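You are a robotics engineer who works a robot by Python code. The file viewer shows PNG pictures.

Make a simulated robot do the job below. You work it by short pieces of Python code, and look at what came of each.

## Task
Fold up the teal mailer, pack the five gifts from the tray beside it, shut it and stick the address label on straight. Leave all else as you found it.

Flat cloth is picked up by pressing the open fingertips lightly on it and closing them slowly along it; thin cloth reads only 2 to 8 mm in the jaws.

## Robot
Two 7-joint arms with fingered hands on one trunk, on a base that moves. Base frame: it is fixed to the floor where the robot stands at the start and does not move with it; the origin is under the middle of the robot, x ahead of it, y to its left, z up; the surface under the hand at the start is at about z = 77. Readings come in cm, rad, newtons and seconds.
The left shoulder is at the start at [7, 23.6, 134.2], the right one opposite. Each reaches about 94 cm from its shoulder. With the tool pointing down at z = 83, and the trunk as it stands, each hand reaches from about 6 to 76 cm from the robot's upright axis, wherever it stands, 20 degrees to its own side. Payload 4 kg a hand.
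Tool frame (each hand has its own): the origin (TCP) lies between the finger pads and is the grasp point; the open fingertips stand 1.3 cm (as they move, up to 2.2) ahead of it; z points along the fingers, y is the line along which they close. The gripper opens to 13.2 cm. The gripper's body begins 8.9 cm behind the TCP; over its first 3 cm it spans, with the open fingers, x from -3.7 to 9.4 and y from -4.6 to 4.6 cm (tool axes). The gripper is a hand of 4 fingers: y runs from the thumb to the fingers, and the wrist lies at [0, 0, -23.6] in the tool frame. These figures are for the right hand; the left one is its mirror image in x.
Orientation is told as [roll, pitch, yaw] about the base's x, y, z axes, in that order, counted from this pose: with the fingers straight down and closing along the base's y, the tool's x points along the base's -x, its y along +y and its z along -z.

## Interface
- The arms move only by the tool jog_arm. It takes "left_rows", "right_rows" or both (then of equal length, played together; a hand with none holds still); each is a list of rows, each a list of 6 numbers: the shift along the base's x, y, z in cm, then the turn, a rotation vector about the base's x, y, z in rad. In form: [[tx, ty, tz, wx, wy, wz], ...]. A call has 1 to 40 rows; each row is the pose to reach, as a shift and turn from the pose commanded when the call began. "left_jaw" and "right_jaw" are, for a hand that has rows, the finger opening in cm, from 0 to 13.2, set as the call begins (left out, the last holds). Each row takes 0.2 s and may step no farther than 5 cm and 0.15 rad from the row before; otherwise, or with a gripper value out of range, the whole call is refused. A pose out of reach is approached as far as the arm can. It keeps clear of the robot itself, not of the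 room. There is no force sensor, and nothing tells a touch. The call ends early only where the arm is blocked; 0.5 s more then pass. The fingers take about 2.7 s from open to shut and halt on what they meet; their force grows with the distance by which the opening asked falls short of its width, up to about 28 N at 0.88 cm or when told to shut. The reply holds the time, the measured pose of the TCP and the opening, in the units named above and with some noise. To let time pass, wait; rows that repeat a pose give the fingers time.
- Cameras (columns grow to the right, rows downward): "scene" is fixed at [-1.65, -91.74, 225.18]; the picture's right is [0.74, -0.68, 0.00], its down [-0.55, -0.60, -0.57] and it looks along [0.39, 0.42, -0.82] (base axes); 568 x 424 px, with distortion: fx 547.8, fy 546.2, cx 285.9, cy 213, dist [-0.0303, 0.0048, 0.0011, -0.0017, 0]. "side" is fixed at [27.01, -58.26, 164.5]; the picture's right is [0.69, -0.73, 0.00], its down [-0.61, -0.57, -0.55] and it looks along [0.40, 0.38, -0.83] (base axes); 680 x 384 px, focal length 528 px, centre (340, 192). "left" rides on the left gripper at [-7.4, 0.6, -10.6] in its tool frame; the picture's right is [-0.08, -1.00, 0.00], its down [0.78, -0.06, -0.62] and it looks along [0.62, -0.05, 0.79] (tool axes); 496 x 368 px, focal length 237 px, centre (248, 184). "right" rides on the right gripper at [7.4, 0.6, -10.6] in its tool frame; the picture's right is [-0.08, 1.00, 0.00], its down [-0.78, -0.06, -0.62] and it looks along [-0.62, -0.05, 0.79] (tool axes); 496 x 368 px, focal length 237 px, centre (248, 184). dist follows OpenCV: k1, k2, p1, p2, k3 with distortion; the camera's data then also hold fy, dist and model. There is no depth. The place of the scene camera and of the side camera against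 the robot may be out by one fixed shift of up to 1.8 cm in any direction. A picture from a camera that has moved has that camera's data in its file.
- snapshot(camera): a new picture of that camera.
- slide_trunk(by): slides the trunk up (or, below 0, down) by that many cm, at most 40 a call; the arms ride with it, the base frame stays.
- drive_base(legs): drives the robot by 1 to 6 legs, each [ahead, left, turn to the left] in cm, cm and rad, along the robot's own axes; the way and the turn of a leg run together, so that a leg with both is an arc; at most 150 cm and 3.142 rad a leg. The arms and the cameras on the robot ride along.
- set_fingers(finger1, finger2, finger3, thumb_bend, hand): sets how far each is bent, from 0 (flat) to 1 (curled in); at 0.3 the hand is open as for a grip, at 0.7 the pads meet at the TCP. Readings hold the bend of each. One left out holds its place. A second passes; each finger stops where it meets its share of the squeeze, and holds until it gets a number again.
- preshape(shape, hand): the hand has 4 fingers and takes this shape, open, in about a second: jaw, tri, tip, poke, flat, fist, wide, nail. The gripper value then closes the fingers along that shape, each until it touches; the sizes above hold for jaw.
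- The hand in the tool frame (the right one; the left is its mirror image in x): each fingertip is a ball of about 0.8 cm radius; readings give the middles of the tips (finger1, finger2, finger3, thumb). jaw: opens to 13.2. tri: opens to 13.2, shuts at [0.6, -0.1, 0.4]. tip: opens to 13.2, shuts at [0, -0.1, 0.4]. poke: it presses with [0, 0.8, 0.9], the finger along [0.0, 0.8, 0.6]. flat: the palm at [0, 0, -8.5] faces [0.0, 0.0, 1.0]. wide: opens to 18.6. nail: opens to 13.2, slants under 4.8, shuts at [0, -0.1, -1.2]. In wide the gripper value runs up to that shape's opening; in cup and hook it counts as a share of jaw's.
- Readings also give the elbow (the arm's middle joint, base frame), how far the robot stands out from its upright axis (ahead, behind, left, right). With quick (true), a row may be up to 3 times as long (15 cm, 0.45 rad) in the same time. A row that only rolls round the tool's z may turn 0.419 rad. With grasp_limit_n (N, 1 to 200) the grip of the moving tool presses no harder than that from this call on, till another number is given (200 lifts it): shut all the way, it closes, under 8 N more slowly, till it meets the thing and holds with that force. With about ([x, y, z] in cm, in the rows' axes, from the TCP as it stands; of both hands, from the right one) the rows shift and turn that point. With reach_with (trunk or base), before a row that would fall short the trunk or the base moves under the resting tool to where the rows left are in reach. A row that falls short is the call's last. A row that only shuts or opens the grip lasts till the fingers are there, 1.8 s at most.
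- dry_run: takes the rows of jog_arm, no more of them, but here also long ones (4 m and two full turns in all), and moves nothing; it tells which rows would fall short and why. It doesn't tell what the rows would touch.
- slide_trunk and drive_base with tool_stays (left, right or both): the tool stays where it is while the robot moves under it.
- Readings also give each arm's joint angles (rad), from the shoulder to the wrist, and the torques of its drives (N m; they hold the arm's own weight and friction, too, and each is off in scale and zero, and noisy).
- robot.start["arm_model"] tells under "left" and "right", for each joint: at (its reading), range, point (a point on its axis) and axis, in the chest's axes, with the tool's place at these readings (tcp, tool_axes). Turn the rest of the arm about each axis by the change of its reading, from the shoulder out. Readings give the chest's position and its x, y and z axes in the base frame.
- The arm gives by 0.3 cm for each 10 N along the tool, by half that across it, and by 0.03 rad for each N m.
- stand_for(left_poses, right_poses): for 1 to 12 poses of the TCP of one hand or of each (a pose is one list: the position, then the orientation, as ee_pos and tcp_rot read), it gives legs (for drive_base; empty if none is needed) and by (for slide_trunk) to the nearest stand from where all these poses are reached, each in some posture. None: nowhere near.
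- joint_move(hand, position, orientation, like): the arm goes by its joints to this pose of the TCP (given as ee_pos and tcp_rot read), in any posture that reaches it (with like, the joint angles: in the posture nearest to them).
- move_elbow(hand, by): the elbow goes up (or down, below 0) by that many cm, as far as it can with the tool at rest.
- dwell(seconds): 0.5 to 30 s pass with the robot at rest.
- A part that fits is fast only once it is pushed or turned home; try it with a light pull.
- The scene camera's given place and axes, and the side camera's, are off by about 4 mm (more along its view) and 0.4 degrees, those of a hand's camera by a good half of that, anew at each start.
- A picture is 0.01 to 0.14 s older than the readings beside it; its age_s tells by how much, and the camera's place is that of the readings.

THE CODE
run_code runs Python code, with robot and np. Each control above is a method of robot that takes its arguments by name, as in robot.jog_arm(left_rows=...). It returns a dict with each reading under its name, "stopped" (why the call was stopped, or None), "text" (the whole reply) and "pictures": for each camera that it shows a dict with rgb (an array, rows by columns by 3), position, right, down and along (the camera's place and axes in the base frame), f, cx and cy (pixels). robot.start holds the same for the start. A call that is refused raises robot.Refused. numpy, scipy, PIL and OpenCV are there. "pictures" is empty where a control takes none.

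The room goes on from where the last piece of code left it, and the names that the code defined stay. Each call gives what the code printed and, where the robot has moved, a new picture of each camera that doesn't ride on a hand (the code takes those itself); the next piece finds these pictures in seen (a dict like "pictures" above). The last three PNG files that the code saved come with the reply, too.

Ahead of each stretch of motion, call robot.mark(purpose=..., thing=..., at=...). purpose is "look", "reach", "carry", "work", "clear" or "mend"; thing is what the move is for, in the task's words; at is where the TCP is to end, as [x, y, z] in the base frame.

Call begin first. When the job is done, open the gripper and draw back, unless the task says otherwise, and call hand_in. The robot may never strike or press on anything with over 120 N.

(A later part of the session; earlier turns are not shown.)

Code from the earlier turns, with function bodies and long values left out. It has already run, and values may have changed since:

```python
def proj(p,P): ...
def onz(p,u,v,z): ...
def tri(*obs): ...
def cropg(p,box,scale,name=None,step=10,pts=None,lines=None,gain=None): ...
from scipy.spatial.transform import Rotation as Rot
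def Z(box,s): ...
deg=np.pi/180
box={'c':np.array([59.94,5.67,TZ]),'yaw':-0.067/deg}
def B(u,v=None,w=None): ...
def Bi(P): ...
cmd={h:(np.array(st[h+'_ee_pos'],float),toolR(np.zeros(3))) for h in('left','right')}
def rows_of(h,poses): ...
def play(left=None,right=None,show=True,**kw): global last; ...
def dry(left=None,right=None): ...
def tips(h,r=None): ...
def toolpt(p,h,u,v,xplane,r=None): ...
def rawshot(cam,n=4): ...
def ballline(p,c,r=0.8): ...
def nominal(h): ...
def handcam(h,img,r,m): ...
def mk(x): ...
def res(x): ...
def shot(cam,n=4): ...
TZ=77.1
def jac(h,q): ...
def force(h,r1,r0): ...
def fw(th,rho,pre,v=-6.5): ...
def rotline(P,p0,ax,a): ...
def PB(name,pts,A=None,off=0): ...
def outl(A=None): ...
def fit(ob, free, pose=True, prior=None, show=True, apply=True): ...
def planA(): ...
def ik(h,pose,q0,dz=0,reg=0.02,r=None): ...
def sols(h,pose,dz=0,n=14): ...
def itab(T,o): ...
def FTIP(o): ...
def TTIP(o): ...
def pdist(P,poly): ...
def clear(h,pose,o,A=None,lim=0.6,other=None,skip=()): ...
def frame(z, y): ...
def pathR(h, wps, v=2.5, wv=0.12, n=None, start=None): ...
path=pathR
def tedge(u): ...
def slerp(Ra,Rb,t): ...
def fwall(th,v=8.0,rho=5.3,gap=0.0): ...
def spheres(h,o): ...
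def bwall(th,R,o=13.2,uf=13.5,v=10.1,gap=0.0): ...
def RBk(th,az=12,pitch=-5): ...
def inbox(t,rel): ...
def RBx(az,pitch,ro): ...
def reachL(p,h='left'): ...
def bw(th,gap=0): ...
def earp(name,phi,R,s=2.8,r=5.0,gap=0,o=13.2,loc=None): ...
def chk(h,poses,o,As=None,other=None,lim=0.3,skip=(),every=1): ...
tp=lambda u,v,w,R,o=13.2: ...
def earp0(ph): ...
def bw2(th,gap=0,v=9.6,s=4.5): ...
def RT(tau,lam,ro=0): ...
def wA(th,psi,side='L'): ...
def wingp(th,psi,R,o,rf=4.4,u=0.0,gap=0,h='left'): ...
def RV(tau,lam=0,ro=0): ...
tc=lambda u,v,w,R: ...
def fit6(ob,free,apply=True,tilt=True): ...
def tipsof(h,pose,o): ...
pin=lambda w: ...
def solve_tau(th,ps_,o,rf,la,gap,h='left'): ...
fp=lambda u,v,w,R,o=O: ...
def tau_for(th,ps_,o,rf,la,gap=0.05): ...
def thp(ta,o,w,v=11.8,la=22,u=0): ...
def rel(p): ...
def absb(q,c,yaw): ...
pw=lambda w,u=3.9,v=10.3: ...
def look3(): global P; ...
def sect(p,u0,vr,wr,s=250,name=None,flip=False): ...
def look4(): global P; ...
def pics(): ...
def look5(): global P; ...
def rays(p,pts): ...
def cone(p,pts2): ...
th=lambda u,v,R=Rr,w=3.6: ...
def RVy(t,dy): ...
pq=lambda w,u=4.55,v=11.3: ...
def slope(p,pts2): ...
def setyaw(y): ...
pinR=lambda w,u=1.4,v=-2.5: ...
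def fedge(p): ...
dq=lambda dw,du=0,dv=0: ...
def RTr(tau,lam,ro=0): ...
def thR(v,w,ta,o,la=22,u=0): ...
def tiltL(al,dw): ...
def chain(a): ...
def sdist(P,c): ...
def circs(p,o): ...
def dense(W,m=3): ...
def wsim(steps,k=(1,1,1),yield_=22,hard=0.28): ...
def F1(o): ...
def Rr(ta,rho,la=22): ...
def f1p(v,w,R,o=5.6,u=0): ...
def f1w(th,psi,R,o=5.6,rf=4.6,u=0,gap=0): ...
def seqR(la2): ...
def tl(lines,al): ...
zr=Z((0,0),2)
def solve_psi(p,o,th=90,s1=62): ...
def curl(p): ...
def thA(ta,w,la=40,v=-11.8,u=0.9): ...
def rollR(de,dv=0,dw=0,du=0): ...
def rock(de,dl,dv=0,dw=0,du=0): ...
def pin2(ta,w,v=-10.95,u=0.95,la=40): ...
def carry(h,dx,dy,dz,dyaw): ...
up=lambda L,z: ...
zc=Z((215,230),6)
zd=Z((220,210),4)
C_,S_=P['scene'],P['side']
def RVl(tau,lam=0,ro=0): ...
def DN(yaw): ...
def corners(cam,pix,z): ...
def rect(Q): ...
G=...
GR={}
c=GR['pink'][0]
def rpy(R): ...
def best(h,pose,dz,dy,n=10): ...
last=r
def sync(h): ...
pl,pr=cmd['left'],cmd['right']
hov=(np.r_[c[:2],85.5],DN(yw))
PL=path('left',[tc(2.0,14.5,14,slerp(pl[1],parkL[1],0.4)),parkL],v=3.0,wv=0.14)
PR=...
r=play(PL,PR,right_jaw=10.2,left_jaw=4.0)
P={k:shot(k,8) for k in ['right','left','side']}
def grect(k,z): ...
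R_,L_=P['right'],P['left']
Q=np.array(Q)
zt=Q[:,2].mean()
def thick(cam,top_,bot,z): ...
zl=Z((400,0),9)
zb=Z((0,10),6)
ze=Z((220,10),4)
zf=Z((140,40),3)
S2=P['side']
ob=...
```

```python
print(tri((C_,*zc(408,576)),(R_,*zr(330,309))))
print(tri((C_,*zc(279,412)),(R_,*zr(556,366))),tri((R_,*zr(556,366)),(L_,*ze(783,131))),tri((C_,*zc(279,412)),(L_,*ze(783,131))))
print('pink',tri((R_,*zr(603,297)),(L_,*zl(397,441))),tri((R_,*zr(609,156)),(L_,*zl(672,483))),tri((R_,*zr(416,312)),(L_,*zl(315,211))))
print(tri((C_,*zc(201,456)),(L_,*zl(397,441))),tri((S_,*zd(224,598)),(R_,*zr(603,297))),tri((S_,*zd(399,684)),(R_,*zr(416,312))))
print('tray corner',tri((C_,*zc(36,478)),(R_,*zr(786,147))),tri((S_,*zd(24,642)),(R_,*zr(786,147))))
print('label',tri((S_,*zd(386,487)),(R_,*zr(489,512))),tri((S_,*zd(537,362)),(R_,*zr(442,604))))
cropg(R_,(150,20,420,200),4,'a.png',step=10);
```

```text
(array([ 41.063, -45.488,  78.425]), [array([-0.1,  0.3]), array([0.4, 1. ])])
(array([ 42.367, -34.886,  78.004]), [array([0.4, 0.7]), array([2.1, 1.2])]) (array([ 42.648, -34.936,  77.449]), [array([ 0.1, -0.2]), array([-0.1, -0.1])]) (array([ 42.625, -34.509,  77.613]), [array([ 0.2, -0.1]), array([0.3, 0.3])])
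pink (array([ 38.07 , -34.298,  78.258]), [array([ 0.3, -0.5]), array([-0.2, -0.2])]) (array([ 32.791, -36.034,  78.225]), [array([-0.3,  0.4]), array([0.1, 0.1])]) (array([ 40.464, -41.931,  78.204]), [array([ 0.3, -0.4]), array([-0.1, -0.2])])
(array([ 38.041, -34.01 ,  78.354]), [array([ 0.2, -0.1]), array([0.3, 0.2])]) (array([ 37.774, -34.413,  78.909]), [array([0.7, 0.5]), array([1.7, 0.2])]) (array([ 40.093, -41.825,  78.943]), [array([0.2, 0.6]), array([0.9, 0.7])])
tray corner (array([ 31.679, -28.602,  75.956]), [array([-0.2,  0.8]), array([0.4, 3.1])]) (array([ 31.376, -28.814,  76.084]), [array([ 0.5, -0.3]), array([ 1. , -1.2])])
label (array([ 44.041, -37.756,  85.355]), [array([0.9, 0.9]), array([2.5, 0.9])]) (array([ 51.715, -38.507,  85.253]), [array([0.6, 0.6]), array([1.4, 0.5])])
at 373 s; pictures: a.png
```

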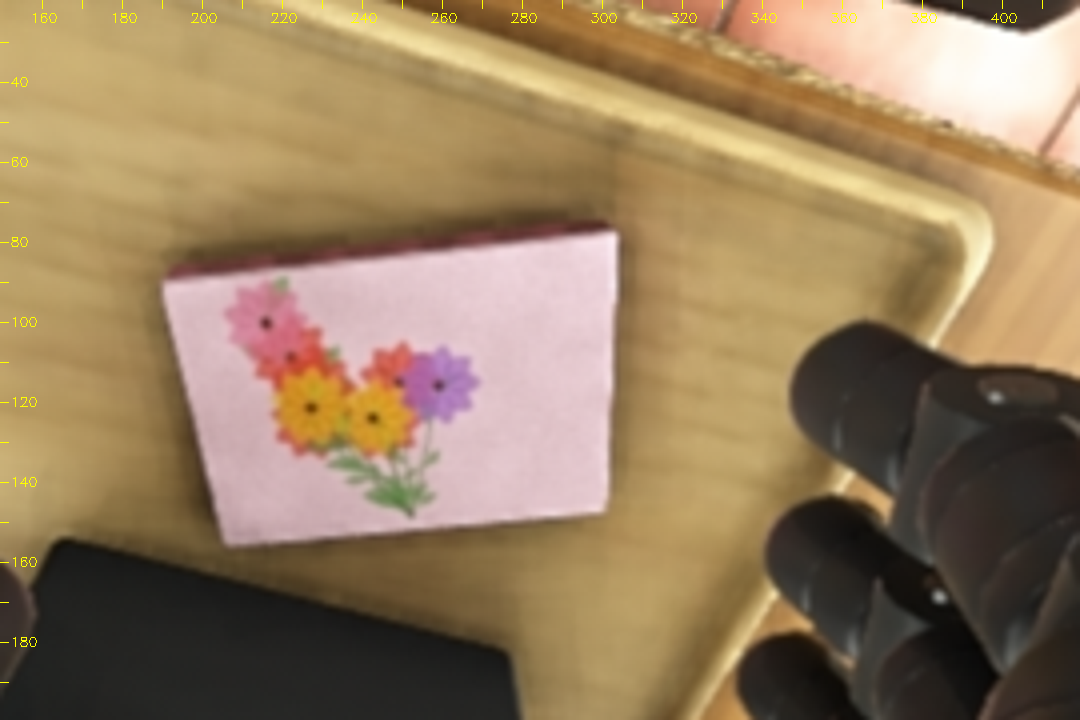

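```python
FZ=77.42
pk=rect(corners(R_,[zr(*b) for b in [(603,297),(416,312),(387,179),(609,156)]],78.25))
GR['land']=rect(np.array([onz(R_,*zb(680,561),78.17),onz(R_,*zb(395,768),78.17),onz(R_,*zb(395,768),78.17)+onz(R_,*zb(233,89),78.17)-onz(R_,*zb(680,561),78.17),onz(R_,*zb(233,89),78.17)]))
sync('right')
g=(np.r_[pk[0][:2],FZ+1.42],DN(pk[2]+90))
PR=path('right',[g],n=6)
dry(None,PR)
robot.mark(purpose='reach',thing='pink gift',at=[float(x) for x in g[0]])
r=play(None,PR,right_jaw=9.8); print(tips('right').round(2))
r=play(None,[g],right_jaw=0,grasp_limit_n=12); print(tips('right').round(2),r['right_width'])
p=shot('right',4); cropg(p,(0,0,496,368),2,'a.png',step=20);
```

```text
c [ 36.63 -38.96  78.25] a 7.94 at -72.6  b 5.61 at -162.8
c [ 37.22 -53.35  78.17] a 5.66 at -47.9  b 5.67 at -137.6
every row is in reach
right fingertips at the last pose, as now bent (base frame): [[32.6, -33.9, 78.3], [34.8, -33.2, 78.4], [36.9, -32.5, 78.3], [38.4, -44.5, 78.5]]
right pos [ 36.53 -38.74  79.  ] err [-0.1   0.22  0.16] roterr [0.003 0.003 0.007] w 9.68 box [-15.83 -31.75   1.9 ]
   q [-0.211, -0.058, 0.291, 1.993, 0.133, -1.784, -2.313] tau [5.69, 0.92, 1.75, 6.72, 0.19, -0.5, -0.02]
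['clock: 374.7', "right joints allow a turn about the tool's z of: [5.76, -1.047]"]
[[ 32.59 -33.97  78.57]
 [ 34.74 -33.26  78.46]
 [ 37.   -32.64  78.49]
 [ 38.35 -44.35  78.71]]
right pos [ 36.54 -38.76  79.04] err [-0.09  0.2   0.2 ] roterr [0.001 0.003 0.007] w 7.35 box [-15.82 -31.77   1.94]
   q [-0.213, -0.056, 0.291, 1.995, 0.134, -1.784, -2.311] tau [4.83, 1.57, 1.21, 6.74, 0.21, -0.55, 0.03]
['clock: 376.6', "right joints allow a turn about the tool's z of: [5.76, -1.047]"]
[[ 33.04 -35.41  78.59]
 [ 35.21 -34.69  78.55]
 [ 37.39 -33.96  78.52]
 [ 38.01 -43.41  78.67]] 7.35
at 377 s; pictures: scene, side, a.png
```

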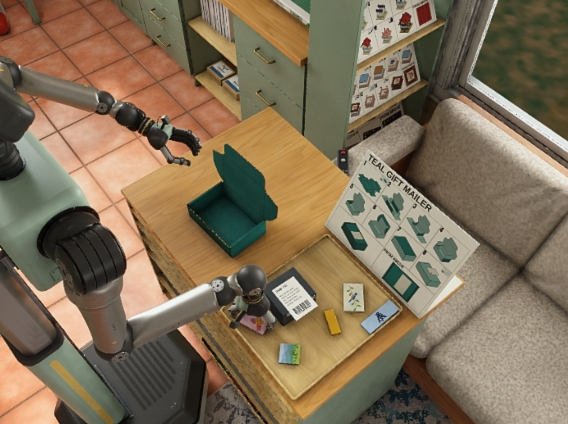

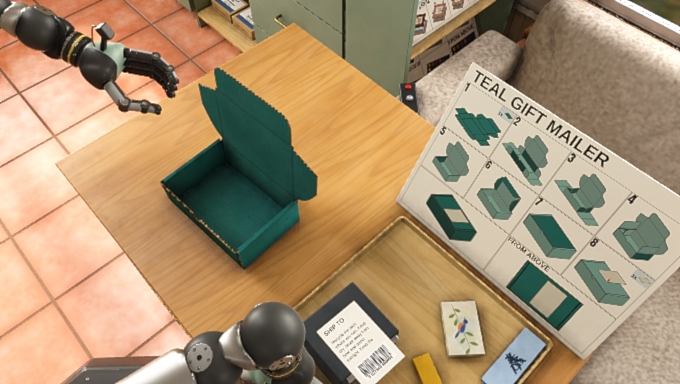

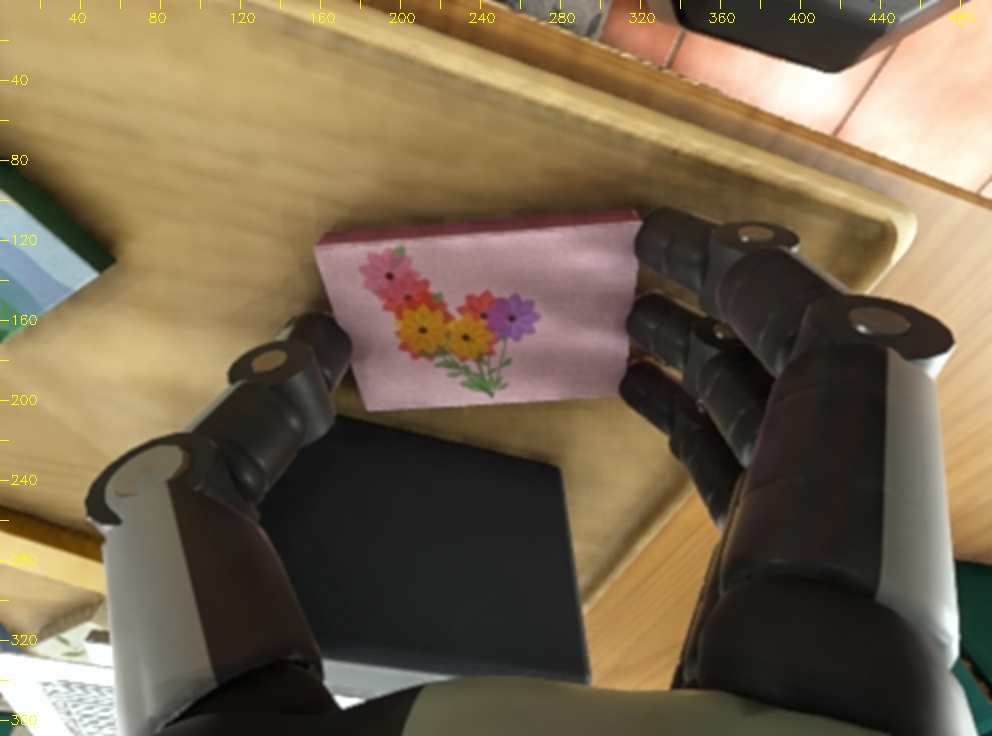

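```python
for a,b in zip([(603,297),(416,312),(387,179),(609,156)],[(621,396),(368,410),(315,245),(641,221)]):
    print(tri((R_,*zr(*a)),(p,*zr(*b))))
for z in (78.25,78.5,78.75): rect(corners(p,[zr(*b) for b in [(621,396),(368,410),(315,245),(641,221)]],z)); rect(corners(R_,[zr(*b) for b in [(603,297),(416,312),(387,179),(609,156)]],z))
print(last['right_fingertips']); cropg(p,(140,90,350,220),5,'a.png',step=10,gain=0.6);
```

```text
(array([ 37.966, -34.44 ,  78.571]), [array([-0.2,  0.1]), array([ 0.2, -0.1])])
(array([ 40.088, -41.931,  78.855]), [array([-0.3, -0.1]), array([0.4, 0.1])])
(array([ 34.769, -43.411,  79.28 ]), [array([-0.4, -0.4]), array([0.6, 0.6])])
(array([ 32.713, -36.115,  78.529]), [array([-0.2,  0.1]), array([ 0.3, -0.2])])
c [ 36.75 -39.02  78.25] a 8.12 at -72.3  b 5.68 at -162.4
c [ 36.63 -38.96  78.25] a 7.94 at -72.6  b 5.61 at -162.8
c [ 36.59 -39.05  78.5 ] a 7.94 at -72.3  b 5.55 at -162.4
c [ 36.52 -38.98  78.5 ] a 7.82 at -72.6  b 5.53 at -162.8
c [ 36.42 -39.08  78.75] a 7.76 at -72.3  b 5.43 at -162.4
c [ 36.41 -39.01  78.75] a 7.71 at -72.6  b 5.45 at -162.8
[[2.31, 4.26, 0.46], [0.02, 4.28, 0.5], [-2.27, 4.31, 0.52], [0.02, -4.88, 0.36]]
at 377 s; pictures: a.png
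```

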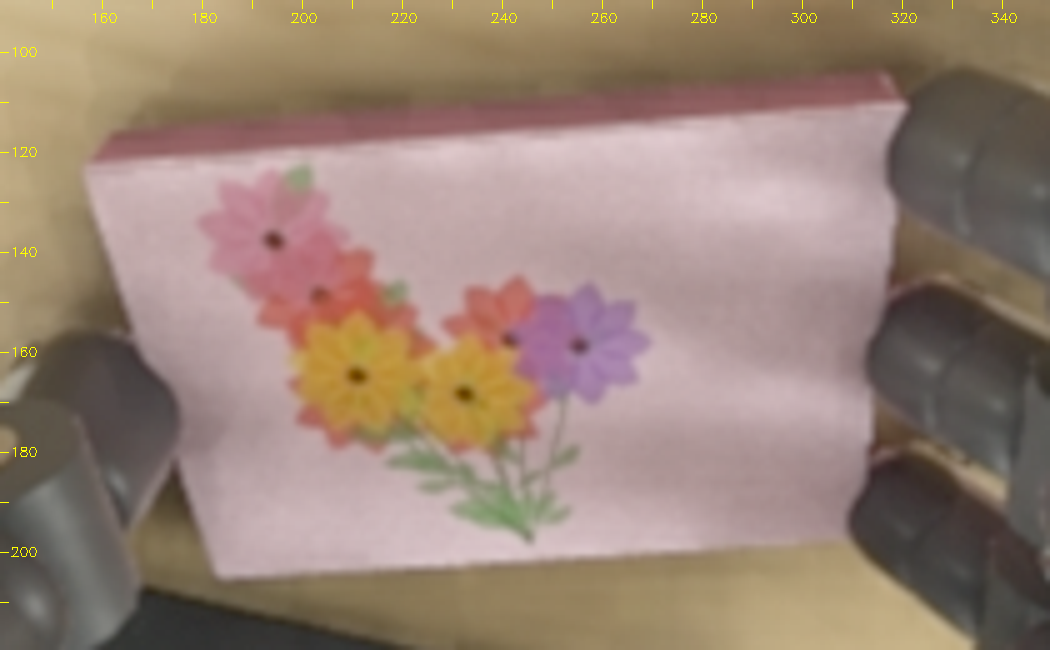

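```python
FZ=77.75; BZ=77.32
def carry_path(dst,zc_=89.0,v=3.6,stop=1.6,via=None):
    p0,R0_=cmd['right']; d=dst[0]-p0; d[2]=0; L=np.linalg.norm(d); e=d/L
    wp=[(p0+[0,0,2.5],R0_),(np.r_[(p0+e*0.6)[:2],zc_-2.5],slerp(R0_,dst[1],0.02)),(np.r_[(p0+e*5)[:2],zc_],slerp(R0_,dst[1],0.15)),
        (np.r_[(p0+d*0.5)[:2],zc_+0.6],slerp(R0_,dst[1],0.55)),(np.r_[(dst[0]-e*3.5)[:2],zc_-1.2],slerp(R0_,dst[1],0.96)),(np.r_[(dst[0]-e*0.2)[:2],84.6],dst[1]),(dst[0]+[0,0,stop],dst[1])]
    return path('right',wp,v=v,wv=0.125)
dst=(B([-2.7,0.25,0])+[0,0,BZ-TZ+1.29],DN(box['yaw']))
PR=carry_path(dst); print(len(PR))
chk('right',PR[-8:],7.4,lim=1.0)
r=dry(None,PR)
assert 'every row' in r['text']
robot.mark(purpose='carry',thing='pink gift',at=[float(x) for x in dst[0]])
r=play(None,PR)
P={k:shot(k,6) for k in ['right','left']}
cropg(P['right'],(0,0,496,368),2,'a.png',step=20,gain=0.6,lines=outl()); cropg(P['left'],(220,10,430,230),4,'b.png',step=10,gain=0.6);
```

```text
16
0 [ -8.3 -13.6  12.4] {}
1 [ -6.9 -10.2  12.2] {}
2 [-5.6 -6.9 11.7] {}
3 [-4.4 -3.9 11. ] {}
4 [-3.2 -1.   9.4] {}
5 [-2.7  0.1  6.4] {}
6 [-2.7  0.2  4. ] {}
7 [-2.7  0.2  3.1] {}
right hand would fall short: row 4, 5, 6, 7, 8, 9, 10, 11, 12 (row 4: joint 6 at its end (1 is at the shoulder); short by 2.1 cm and 0.017 rad; another posture of the arm reaches the last pose; with reach_with the robot looks for a place from which the rows are in reach)
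right fingertips at the last pose, as now bent (base frame): [[47.0, -2.2, 79.8], [49.3, -2.2, 79.8], [51.6, -2.2, 79.8], [49.4, -11.4, 79.9]]
Traceback (most recent call last):
  File "code240", line 12, in <module>
    assert 'every row' in r['text']
           ^^^^^^^^^^^^^^^^^^^^^^^^
AssertionError
at 377 s; pictures: scene, side
```

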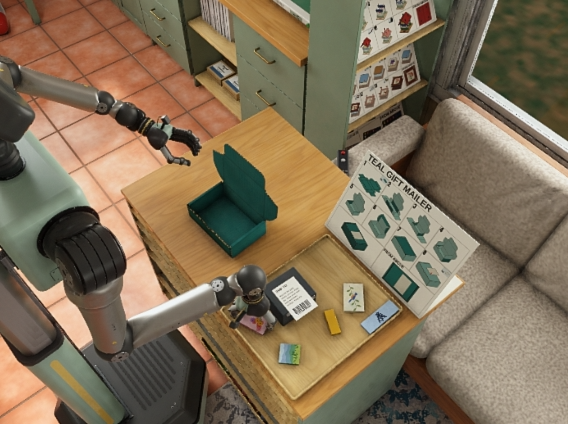

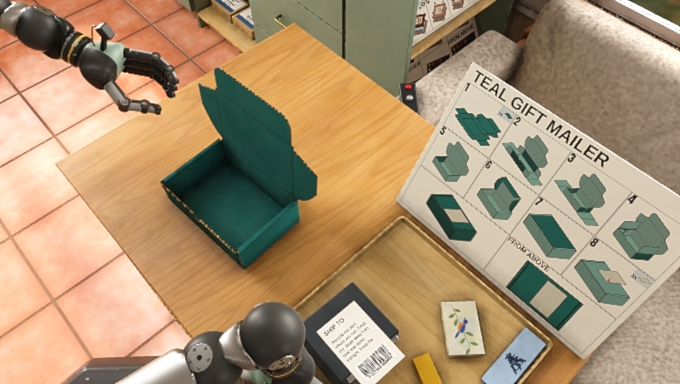

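```python
def lean(R,a,p):
    d=np.array([p[0]-7,p[1]+29,0.]); d/=np.linalg.norm(d); return Rot.from_rotvec(np.cross(d,[0,0,1.])*a*deg).as_matrix()@R
def carry_path(dst,zc_=88.6,v=3.6,stop=1.6,ln=(3,12,17,16,10,3,0)):
    p0,R0_=cmd['right']; d=dst[0]-p0; d[2]=0; L=np.linalg.norm(d); e=d/L
    wp=[(p0+[0,0,2.5],R0_),(np.r_[(p0+e*0.6)[:2],zc_-2.5],slerp(R0_,dst[1],0.02)),(np.r_[(p0+e*5)[:2],zc_],slerp(R0_,dst[1],0.15)),
        (np.r_[(p0+d*0.5)[:2],zc_+0.4],slerp(R0_,dst[1],0.55)),(np.r_[(dst[0]-e*3.5)[:2],zc_-1.0],slerp(R0_,dst[1],0.96)),(np.r_[(dst[0]-e*0.2)[:2],84.4],dst[1]),(dst[0]+[0,0,stop],dst[1])]
    wp=[(p,lean(R,a,p)) for (p,R),a in zip(wp,ln)]
    return path('right',wp,v=v,wv=0.125)
PR=carry_path(dst); print(len(PR))
chk('right',PR[-6:],7.4,lim=1.0)
r=dry(None,PR)
assert 'every row' in r['text']
robot.mark(purpose='carry',thing='pink gift',at=[float(x) for x in dst[0]])
r=play(None,PR)
P={k:shot(k,6) for k in ['right','left']}
cropg(P['right'],(0,0,496,368),2,'a.png',step=20,gain=0.6,lines=outl()); cropg(P['left'],(220,10,430,230),4,'b.png',step=10,gain=0.6);
```

```text
16
0 [-5.6 -6.9 11.3] {}
1 [-4.4 -3.9 10.7] {}
2 [-3.3 -1.1  9.3] {}
3 [-2.7  0.1  6.4] {}
4 [-2.7  0.2  4. ] {}
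5 [-2.7  0.2  3.1] {}
every row is in reach
right fingertips at the last pose, as now bent (base frame): [[47.0, -2.2, 79.8], [49.3, -2.2, 79.8], [51.6, -2.2, 79.8], [49.4, -11.4, 79.9]]
right pos [49.41 -6.68 80.33] err [-0.02 -0.03  0.12] roterr [-0.004 -0.     0.004] w 7.3 box [-2.72  0.22  3.23]
   q [0.227, -0.115, -0.487, 1.527, 0.094, -1.77, -1.178] tau [12.65, -7.59, 1.31, 6.59, 0.33, -0.35, 0.02]
['clock: 380.9', "right joints allow a turn about the tool's z of: [5.061, -0.349]"]
at 381 s; pictures: scene, side, a.png, b.png
```

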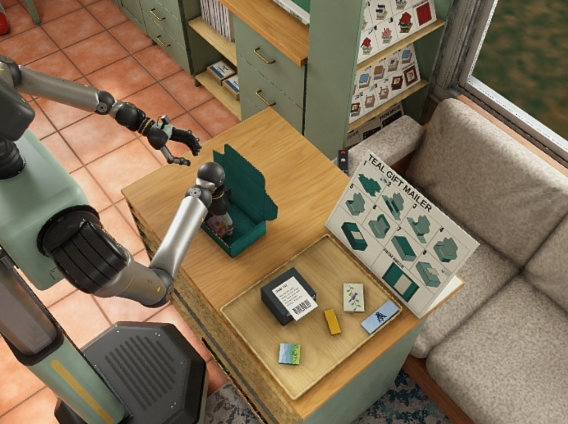

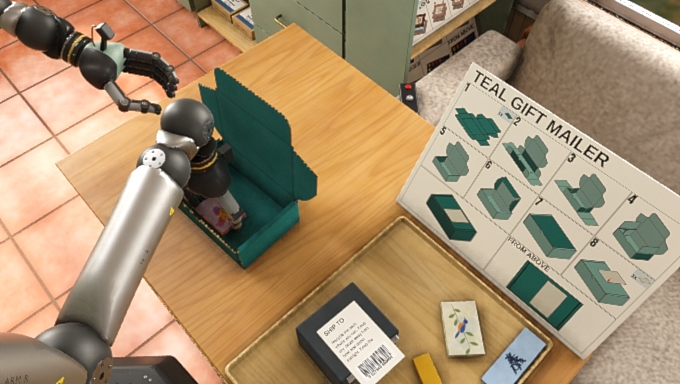

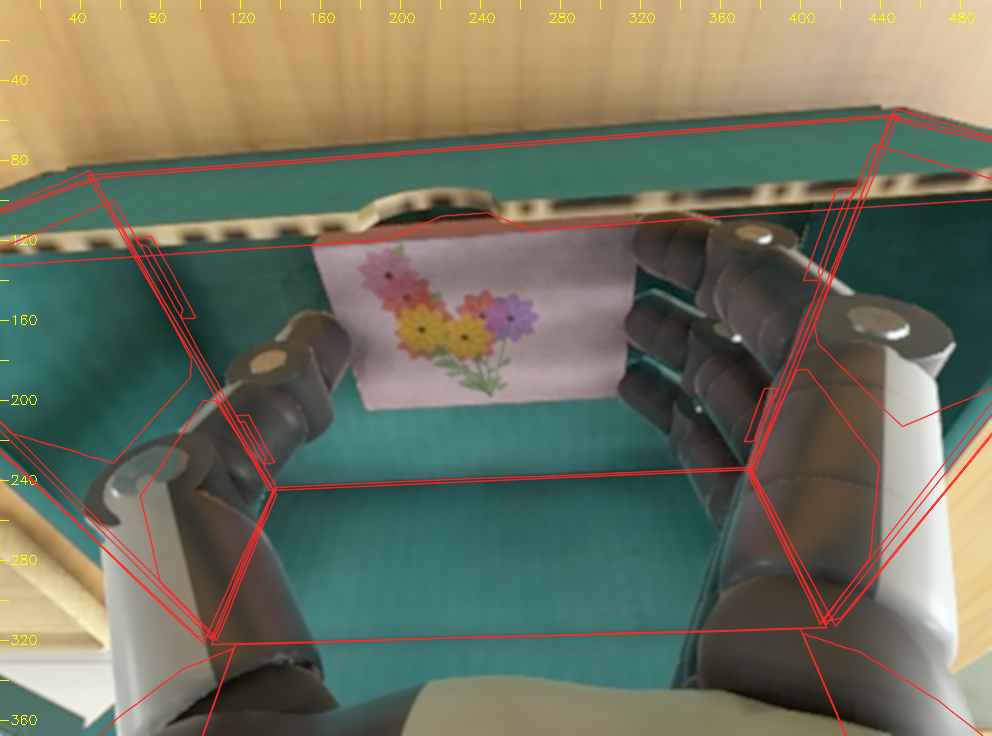

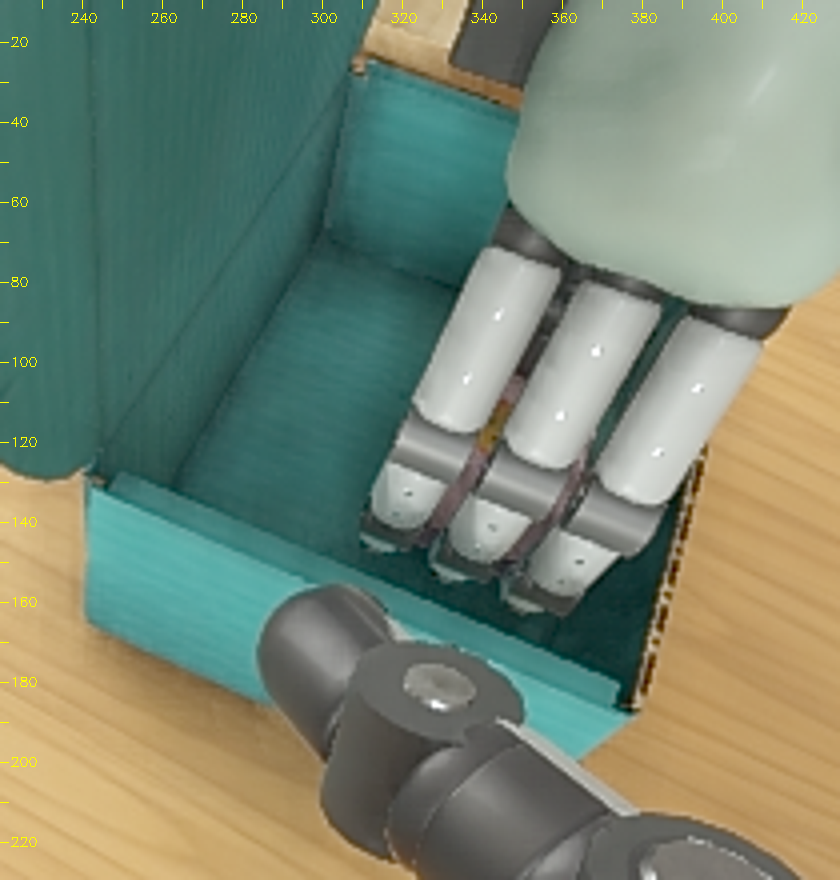

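```python
box['c']=box['c']+[-0.2,0,0]
def setdown(dst,op):
    err=np.array(last['right_ee_pos'])-cmd['right'][0]; g=(dst[0]-err-[0,0,0.08],dst[1]); r0=last
    r=play(None,path('right',[g],n=3)); print('force',force('right',r,r0).round(1))
    robot.mark(purpose='clear',thing='gift in the mailer',at=[float(x) for x in g[0]+[0,0,8]])
    return play(None,[g],right_jaw=op,show=False)
def reach_path(hov,zc_=88.6,v=3.8,ln=(0,4,10,14,10,0)):
    p0,R0_=cmd['right']; d=hov[0]-p0; d[2]=0; L=np.linalg.norm(d); e=d/L
    wp=[(p0+[0,0,2.5],R0_),(np.r_[(p0+e*0.3)[:2],85.0],R0_),(np.r_[(p0+e*4)[:2],zc_-0.8],slerp(R0_,hov[1],0.06)),(np.r_[(p0+d*0.5)[:2],zc_+0.4],slerp(R0_,hov[1],0.5)),(np.r_[(hov[0]-e*5)[:2],zc_-0.3],slerp(R0_,hov[1],0.92)),hov]
    wp=[(p,lean(R,a,p)) for (p,R),a in zip(wp,ln)]
    return path('right',wp,v=v,wv=0.125)
dst=(B([-2.75,0.25,0])+[0,0,BZ-TZ+1.29],DN(box['yaw']))
r=setdown(dst,8.8); print(r['right_width'])
hov=(np.array([62.4,-53.2,84.5]),DN(-44.6))
PR=reach_path(hov); print(len(PR)); chk('right',PR[:6],11,lim=1.0)
r=dry(None,PR)
assert 'every row' in r['text']
robot.mark(purpose='reach',thing='bird gift',at=[62.4,-53.2,79.0])
r=play(None,PR,right_jaw=11.0); print(r['chest position'])
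P={k:shot(k,8) for k in ['right','left','side']}
cropg(P['right'],(0,0,496,368),2,'a.png',step=20,lines=[grect('bird',78.9),grect('blue',78.3),grect('yel',78.9)]); cropg(P['side'],(140,120,330,290),5,'b.png',step=10,gain=0.6);
```

```text
right pos [49.18 -6.44 78.78] err [-0.03  0.19  0.37] roterr [ 0.001 -0.002  0.002] w 7.29 box [-2.75  0.46  1.68]
   q [0.216, -0.119, -0.487, 1.491, 0.089, -1.724, -1.173] tau [10.54, -7.35, 1.29, 4.56, 0.13, -0.26, -0.05]
['clock: 381.9', "right joints allow a turn about the tool's z of: [5.236, -0.524]"]
force [-0.  -1.2  5.4]
9.35
18
0 [-2.7  0.3  2.1] {'f1tip/floor': 0.6, 'f2tip/floor': 0.6, 'f3tip/floor': 0.6, 'thtip/floor': 0.6, 'f1tip/table': 0.82, 'f2tip/table': 0.82, 'f3tip/table': 0.82, 'thtip/table': 0.82}
1 [-2.7  0.3  4.6] {}
2 [-2.6 -0.1  8.1] {}
3 [-1.9 -2.9 10.5] {}
4 [-1. -6. 11.] {}
5 [-0.1 -9.4 11.4] {}
every row is in reach
right fingertips at the last pose, as now bent (base frame): [[64.5, -47.5, 84.1], [66.2, -49.1, 84.1], [67.9, -50.6, 84.1], [58.6, -56.8, 84.2]]
right pos [ 62.3  -53.09  84.61] err [-0.1   0.11  0.11] roterr [ 0.001 -0.003  0.005] w 10.95 box [ 10.04 -46.28   7.51]
   q [0.642, 0.243, 0.326, 0.977, 0.143, -1.662, -1.347] tau [20.01, 6.78, 1.42, 6.72, 0.17, -0.41, -0.02]
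['clock: 388.4', "right joints allow a turn about the tool's z of: [5.76, -3.142]"]
[0.47, -4.39, 132.53]
at 388 s; pictures: scene, side, a.png, b.png
```

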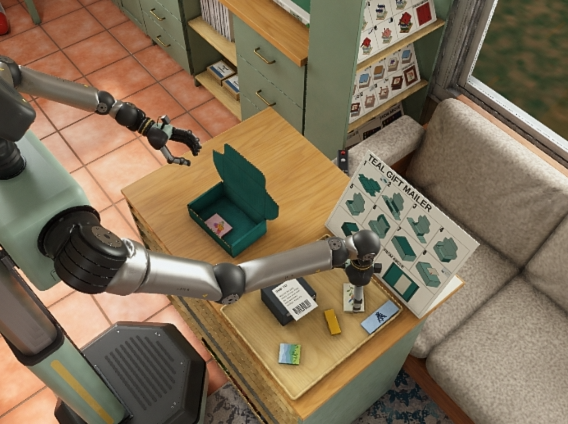

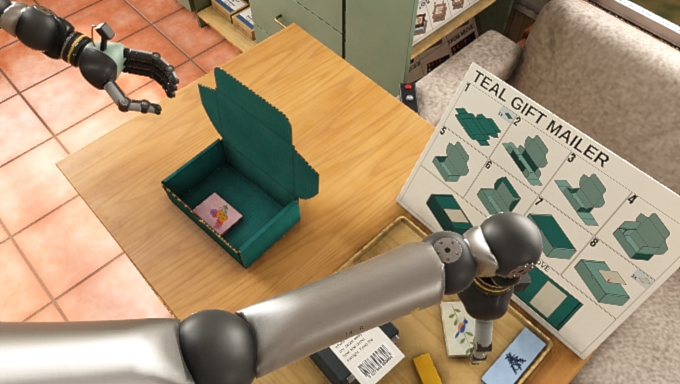

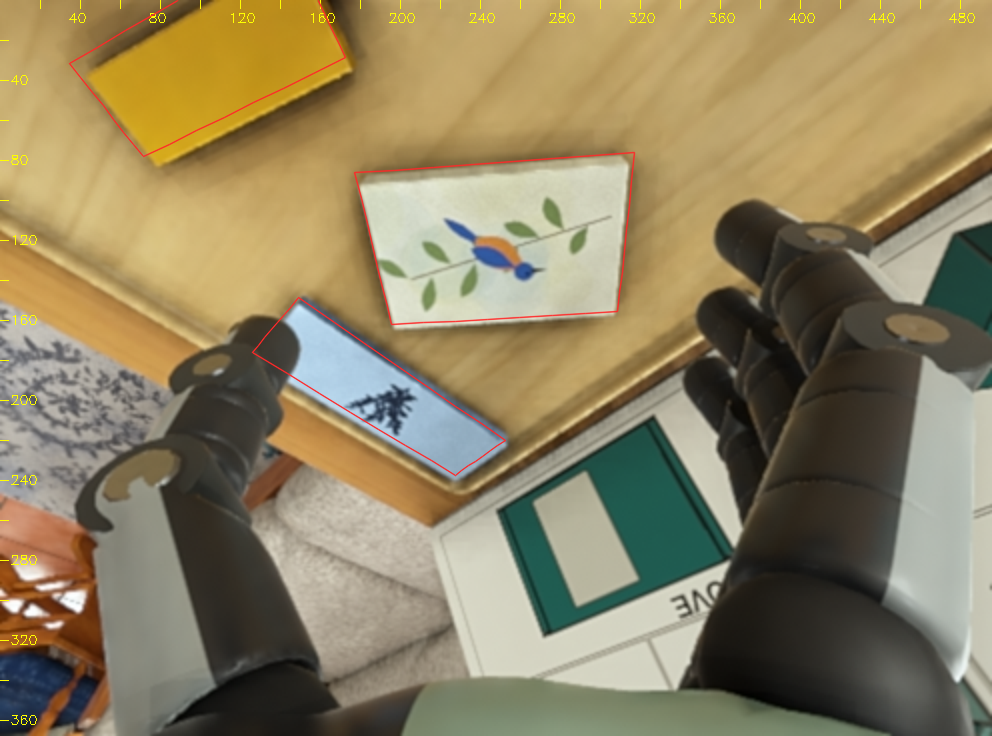

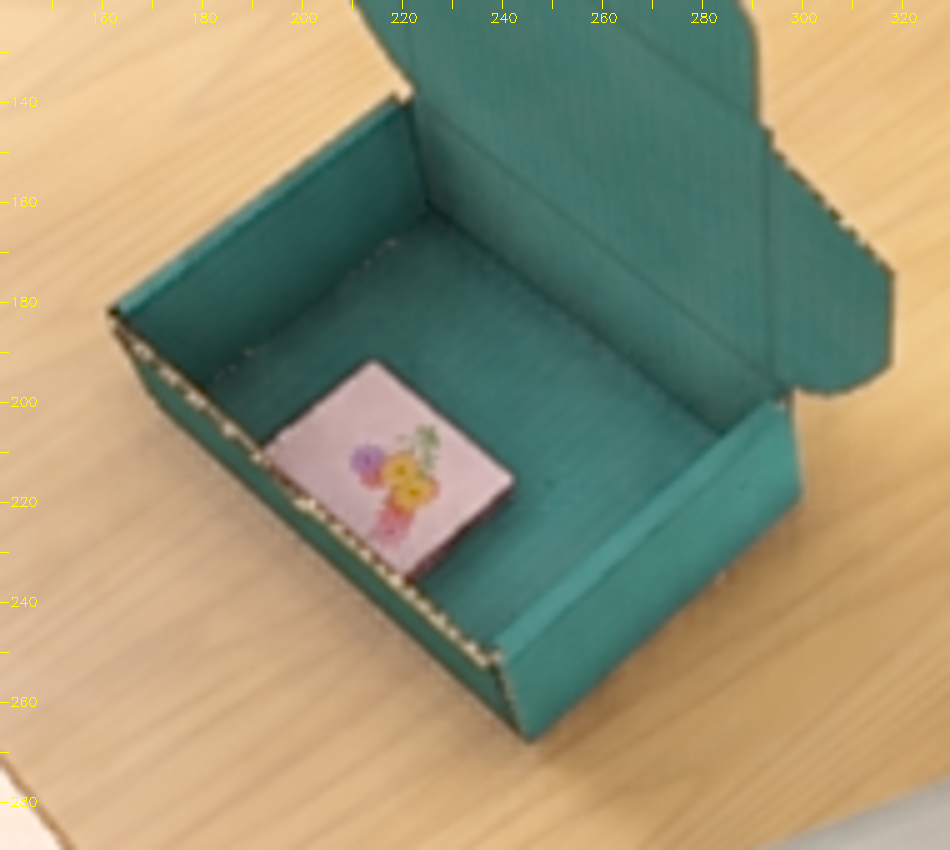

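```python
Rb=P['right']; bp=[(630,166),(359,184),(394,329),(619,314)]
for a,b in zip([(768,318),(773,486),(895,489),(888,321)],bp): print(tri((C_,*zc(*a)),(Rb,*zr(*b))))
bd=rect(corners(Rb,[zr(*b) for b in bp],78.7))
print(thick(Rb,zr(630,166),zr(625,154),78.7))
def grab(cxy,yaw,op,z,lim=12,name='gift'):
    err=np.array(last['right_ee_pos'])-cmd['right'][0]; g=(np.r_[cxy[:2],z]-err,DN(yaw)); r0=last
    PR=path('right',[g],n=max(4,int(np.linalg.norm(g[0]-cmd['right'][0])/1.2)))
    d=robot.dry_run(right_rows=rows_of('right',PR)); assert 'every row' in d['text'],d['text']
    r=play(None,PR,right_jaw=op); print(tips('right').round(2).tolist(),'force',force('right',r,r0).round(1))
    r=play(None,[g],right_jaw=0,grasp_limit_n=lim,show=False); print(tips('right').round(2).tolist(),r['right_width'],r['right_ee_pos']); return r
r=grab(bd[0],bd[2]+90,10.6,79.1)
p=shot('right',8); cropg(p,(0,0,496,368),2,'a.png',step=20); cropg(Rb,(100,130,280,260),6,'b.png',step=10);
```

```text
(array([ 63.106, -47.935,  79.983]), [array([ 0.3, -0.2]), array([-1. , -1.7])])
(array([ 57.191, -54.18 ,  78.967]), [array([ 0.5, -0.1]), array([-1. , -2.5])])
(array([ 61.317, -58.237,  79.034]), [array([ 0.2, -0.2]), array([-0.6, -0.8])])
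(array([ 67.675, -51.808,  79.045]), [array([ 0., -0.]), array([-0.1, -0. ])])
c [ 62.61 -53.19  78.7 ] a 9.13 at -134.6  b 5.79 at -43.9
(array([ 63.72, -47.98,  78.7 ]), 1.2, 1.8)
right pos [ 62.6  -53.02  78.97] err [-0.11  0.28 -0.02] roterr [ 0.001 -0.003  0.006] w 10.6 box [ 10.34 -46.21   1.87]
   q [0.677, 0.246, 0.344, 0.766, 0.112, -1.484, -1.33] tau [20.43, 7.11, 0.88, 6.71, 0.17, -0.36, 0.02]
['clock: 389.7', "right joints allow a turn about the tool's z of: [5.236, -2.793]"]
[[65.29, -46.95, 78.51], [66.83, -48.7, 78.46], [68.49, -50.27, 78.48], [58.23, -57.47, 78.54]] force [-0.1  0.2 -0.4]
[[64.42, -47.88, 78.51], [66.0, -49.55, 78.49], [67.61, -51.2, 78.53], [58.8, -56.89, 78.73]] 8.36 [62.63, -53.02, 79.01]
at 391 s; pictures: scene, side, a.png, b.png
```

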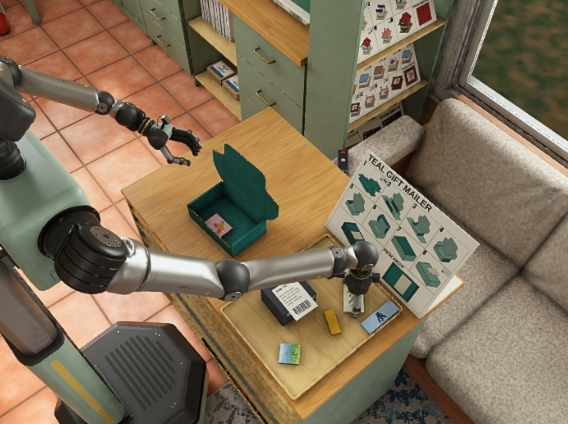

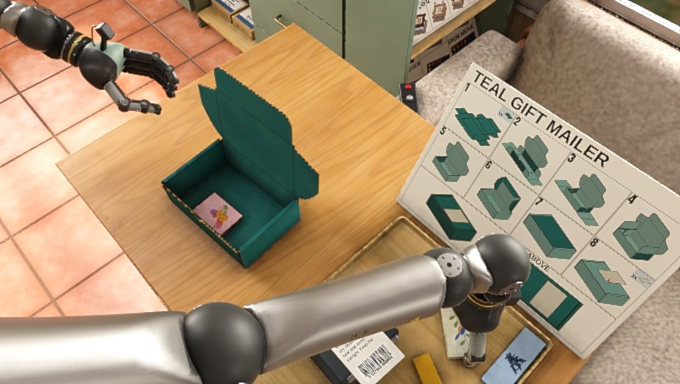

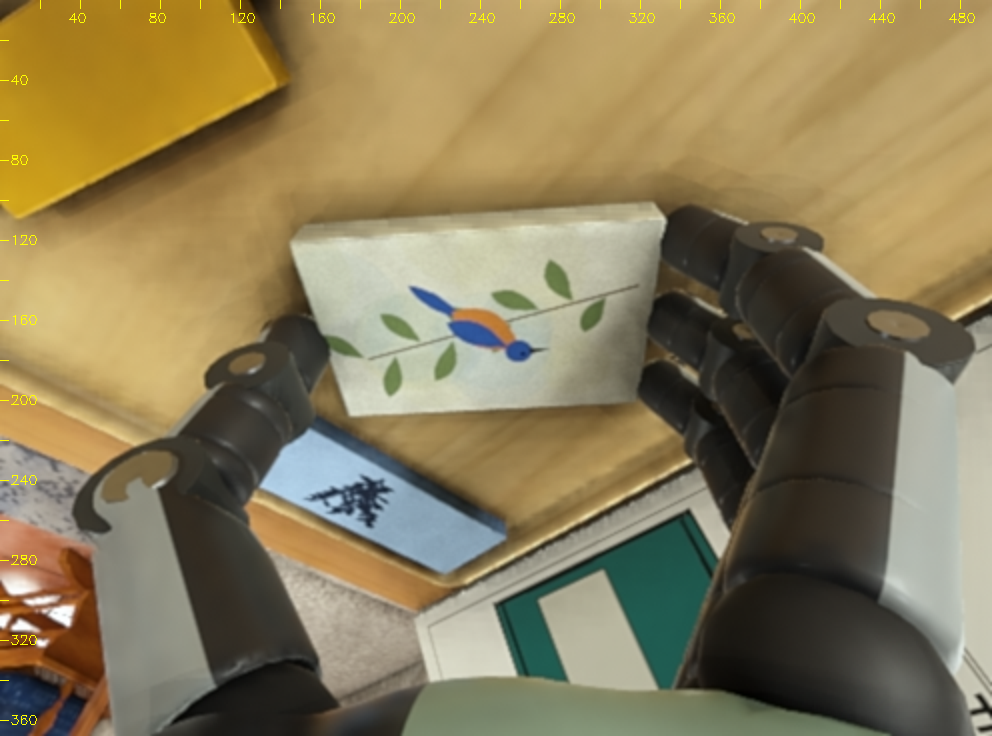

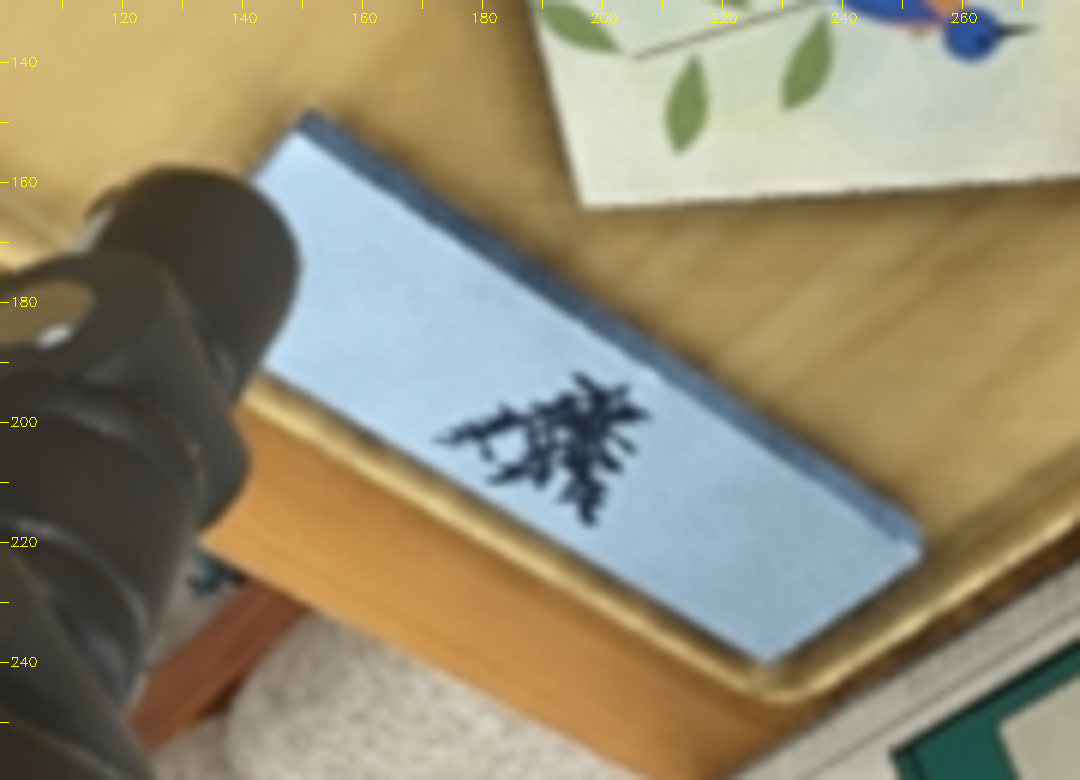

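```python
Rb2=p; zg=Z((100,130),6)
cropg(Rb2,(100,190,300,320),5,'a.png',step=10)
print('bird',[tri((Rb,*zr(*a)),(Rb2,*zr(*b)))[0].round(2) for a,b in zip(bp,[(667,222),(291,242),(349,416),(638,401)])])
print('blue far-left',tri((Rb,*zg(922,550)),(Rb2,*zr(506,538))),tri((Rb,*zg(922,550)),(Rb2,*zr(506,538)),(C_,*zc(1047,421)),(S_,*zd(1222,469))))
print('blue far-right',tri((Rb,*zg(765,663)),(Rb2,*zr(444,574))),tri((Rb,*zg(765,663)),(Rb2,*zr(444,574)),(C_,*zc(1105,478)),(S_,*zd(1304,538))))
print('blue near-left',tri((Rb,*zg(297,132)),(C_,*zc(873,566)),(S_,*zd(1043,678))))
print('rim corner',tri((Rb,*zg(775,690)),(Rb2,*zr(452,584))),tri((Rb,*zg(775,690)),(Rb2,*zr(452,584)),(C_,*zc(1120,477)),(S_,*zd(1325,535))))
print('yel',tri((Rb,*zr(158,165)),(Rb2,*zr(18,218))),tri((Rb,*zr(352,68)),(Rb2,*zr(288,80))),tri((Rb,*zr(158,165)),(C_,*zc(756,615))),tri((Rb,*zr(352,68)),(C_,*zc(707,474))))
print(thick(Rb,zg(297,132),zg(313,107),78.6),thick(Rb2,zr(506,538),zr(505,520),78.6))
cropg(S_,(470,315,565,384),11,'b.png',step=10); cropg(C_,(350,290,410,345),16,'c.png',step=10);
```

```text
bird [array([ 64.15, -48.03,  77.58]), array([ 57.24, -54.53,  78.28]), array([ 61.46, -58.79,  78.28]), array([ 68.36, -52.22,  77.87])]
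blue far-left (array([ 70.135, -60.966,  78.045]), [array([0.5, 0. ]), array([-0.6, -0. ])]) (array([ 69.797, -60.647,  78.365]), [array([ 0.3, -0.8]), array([-1. ,  0.3]), array([ 0.2, -0.3]), array([0. , 0.2])])
blue far-right (array([ 70.173, -65.414,  77.816]), [array([0.6, 0.1]), array([-0.7, -0.1])]) (array([ 69.565, -64.627,  78.428]), [array([ 0.4, -1.2]), array([-1.4,  0.7]), array([ 0.3, -0.3]), array([-0.1,  0. ])])
blue near-left (array([ 57.836, -60.101,  78.403]), [array([-1.2, -2. ]), array([ 0.2, -0.1]), array([ 0.8, -0.4])])
rim corner (array([ 70.747, -65.661,  78.011]), [array([1.4, 0.1]), array([-1.7, -0.1])]) (array([ 70.243, -65.113,  78.425]), [array([ 0.8, -1.1]), array([-2.7,  0.2]), array([ 0.6, -0.5]), array([-0.6, -0.2])])
yel (array([ 51.703, -58.818,  77.731]), [array([-0.3, -0.5]), array([0.5, 0.6])]) (array([ 54.904, -52.506,  74.966]), [array([-0.3, -1.1]), array([0.5, 1.5])]) (array([ 51.925, -58.159,  78.63 ]), [array([-1.1, -2.2]), array([ 0.5, -0.1])]) (array([ 55.333, -51.533,  78.754]), [array([-0.5, -2.6]), array([0.4, 0. ])])
(array([ 57.99, -60.06,  78.6 ]), 0.68, 0.1) (array([ 69.58, -60.28,  78.6 ]), 0.84, 0.3)
at 391 s; pictures: a.png, b.png, c.png
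```

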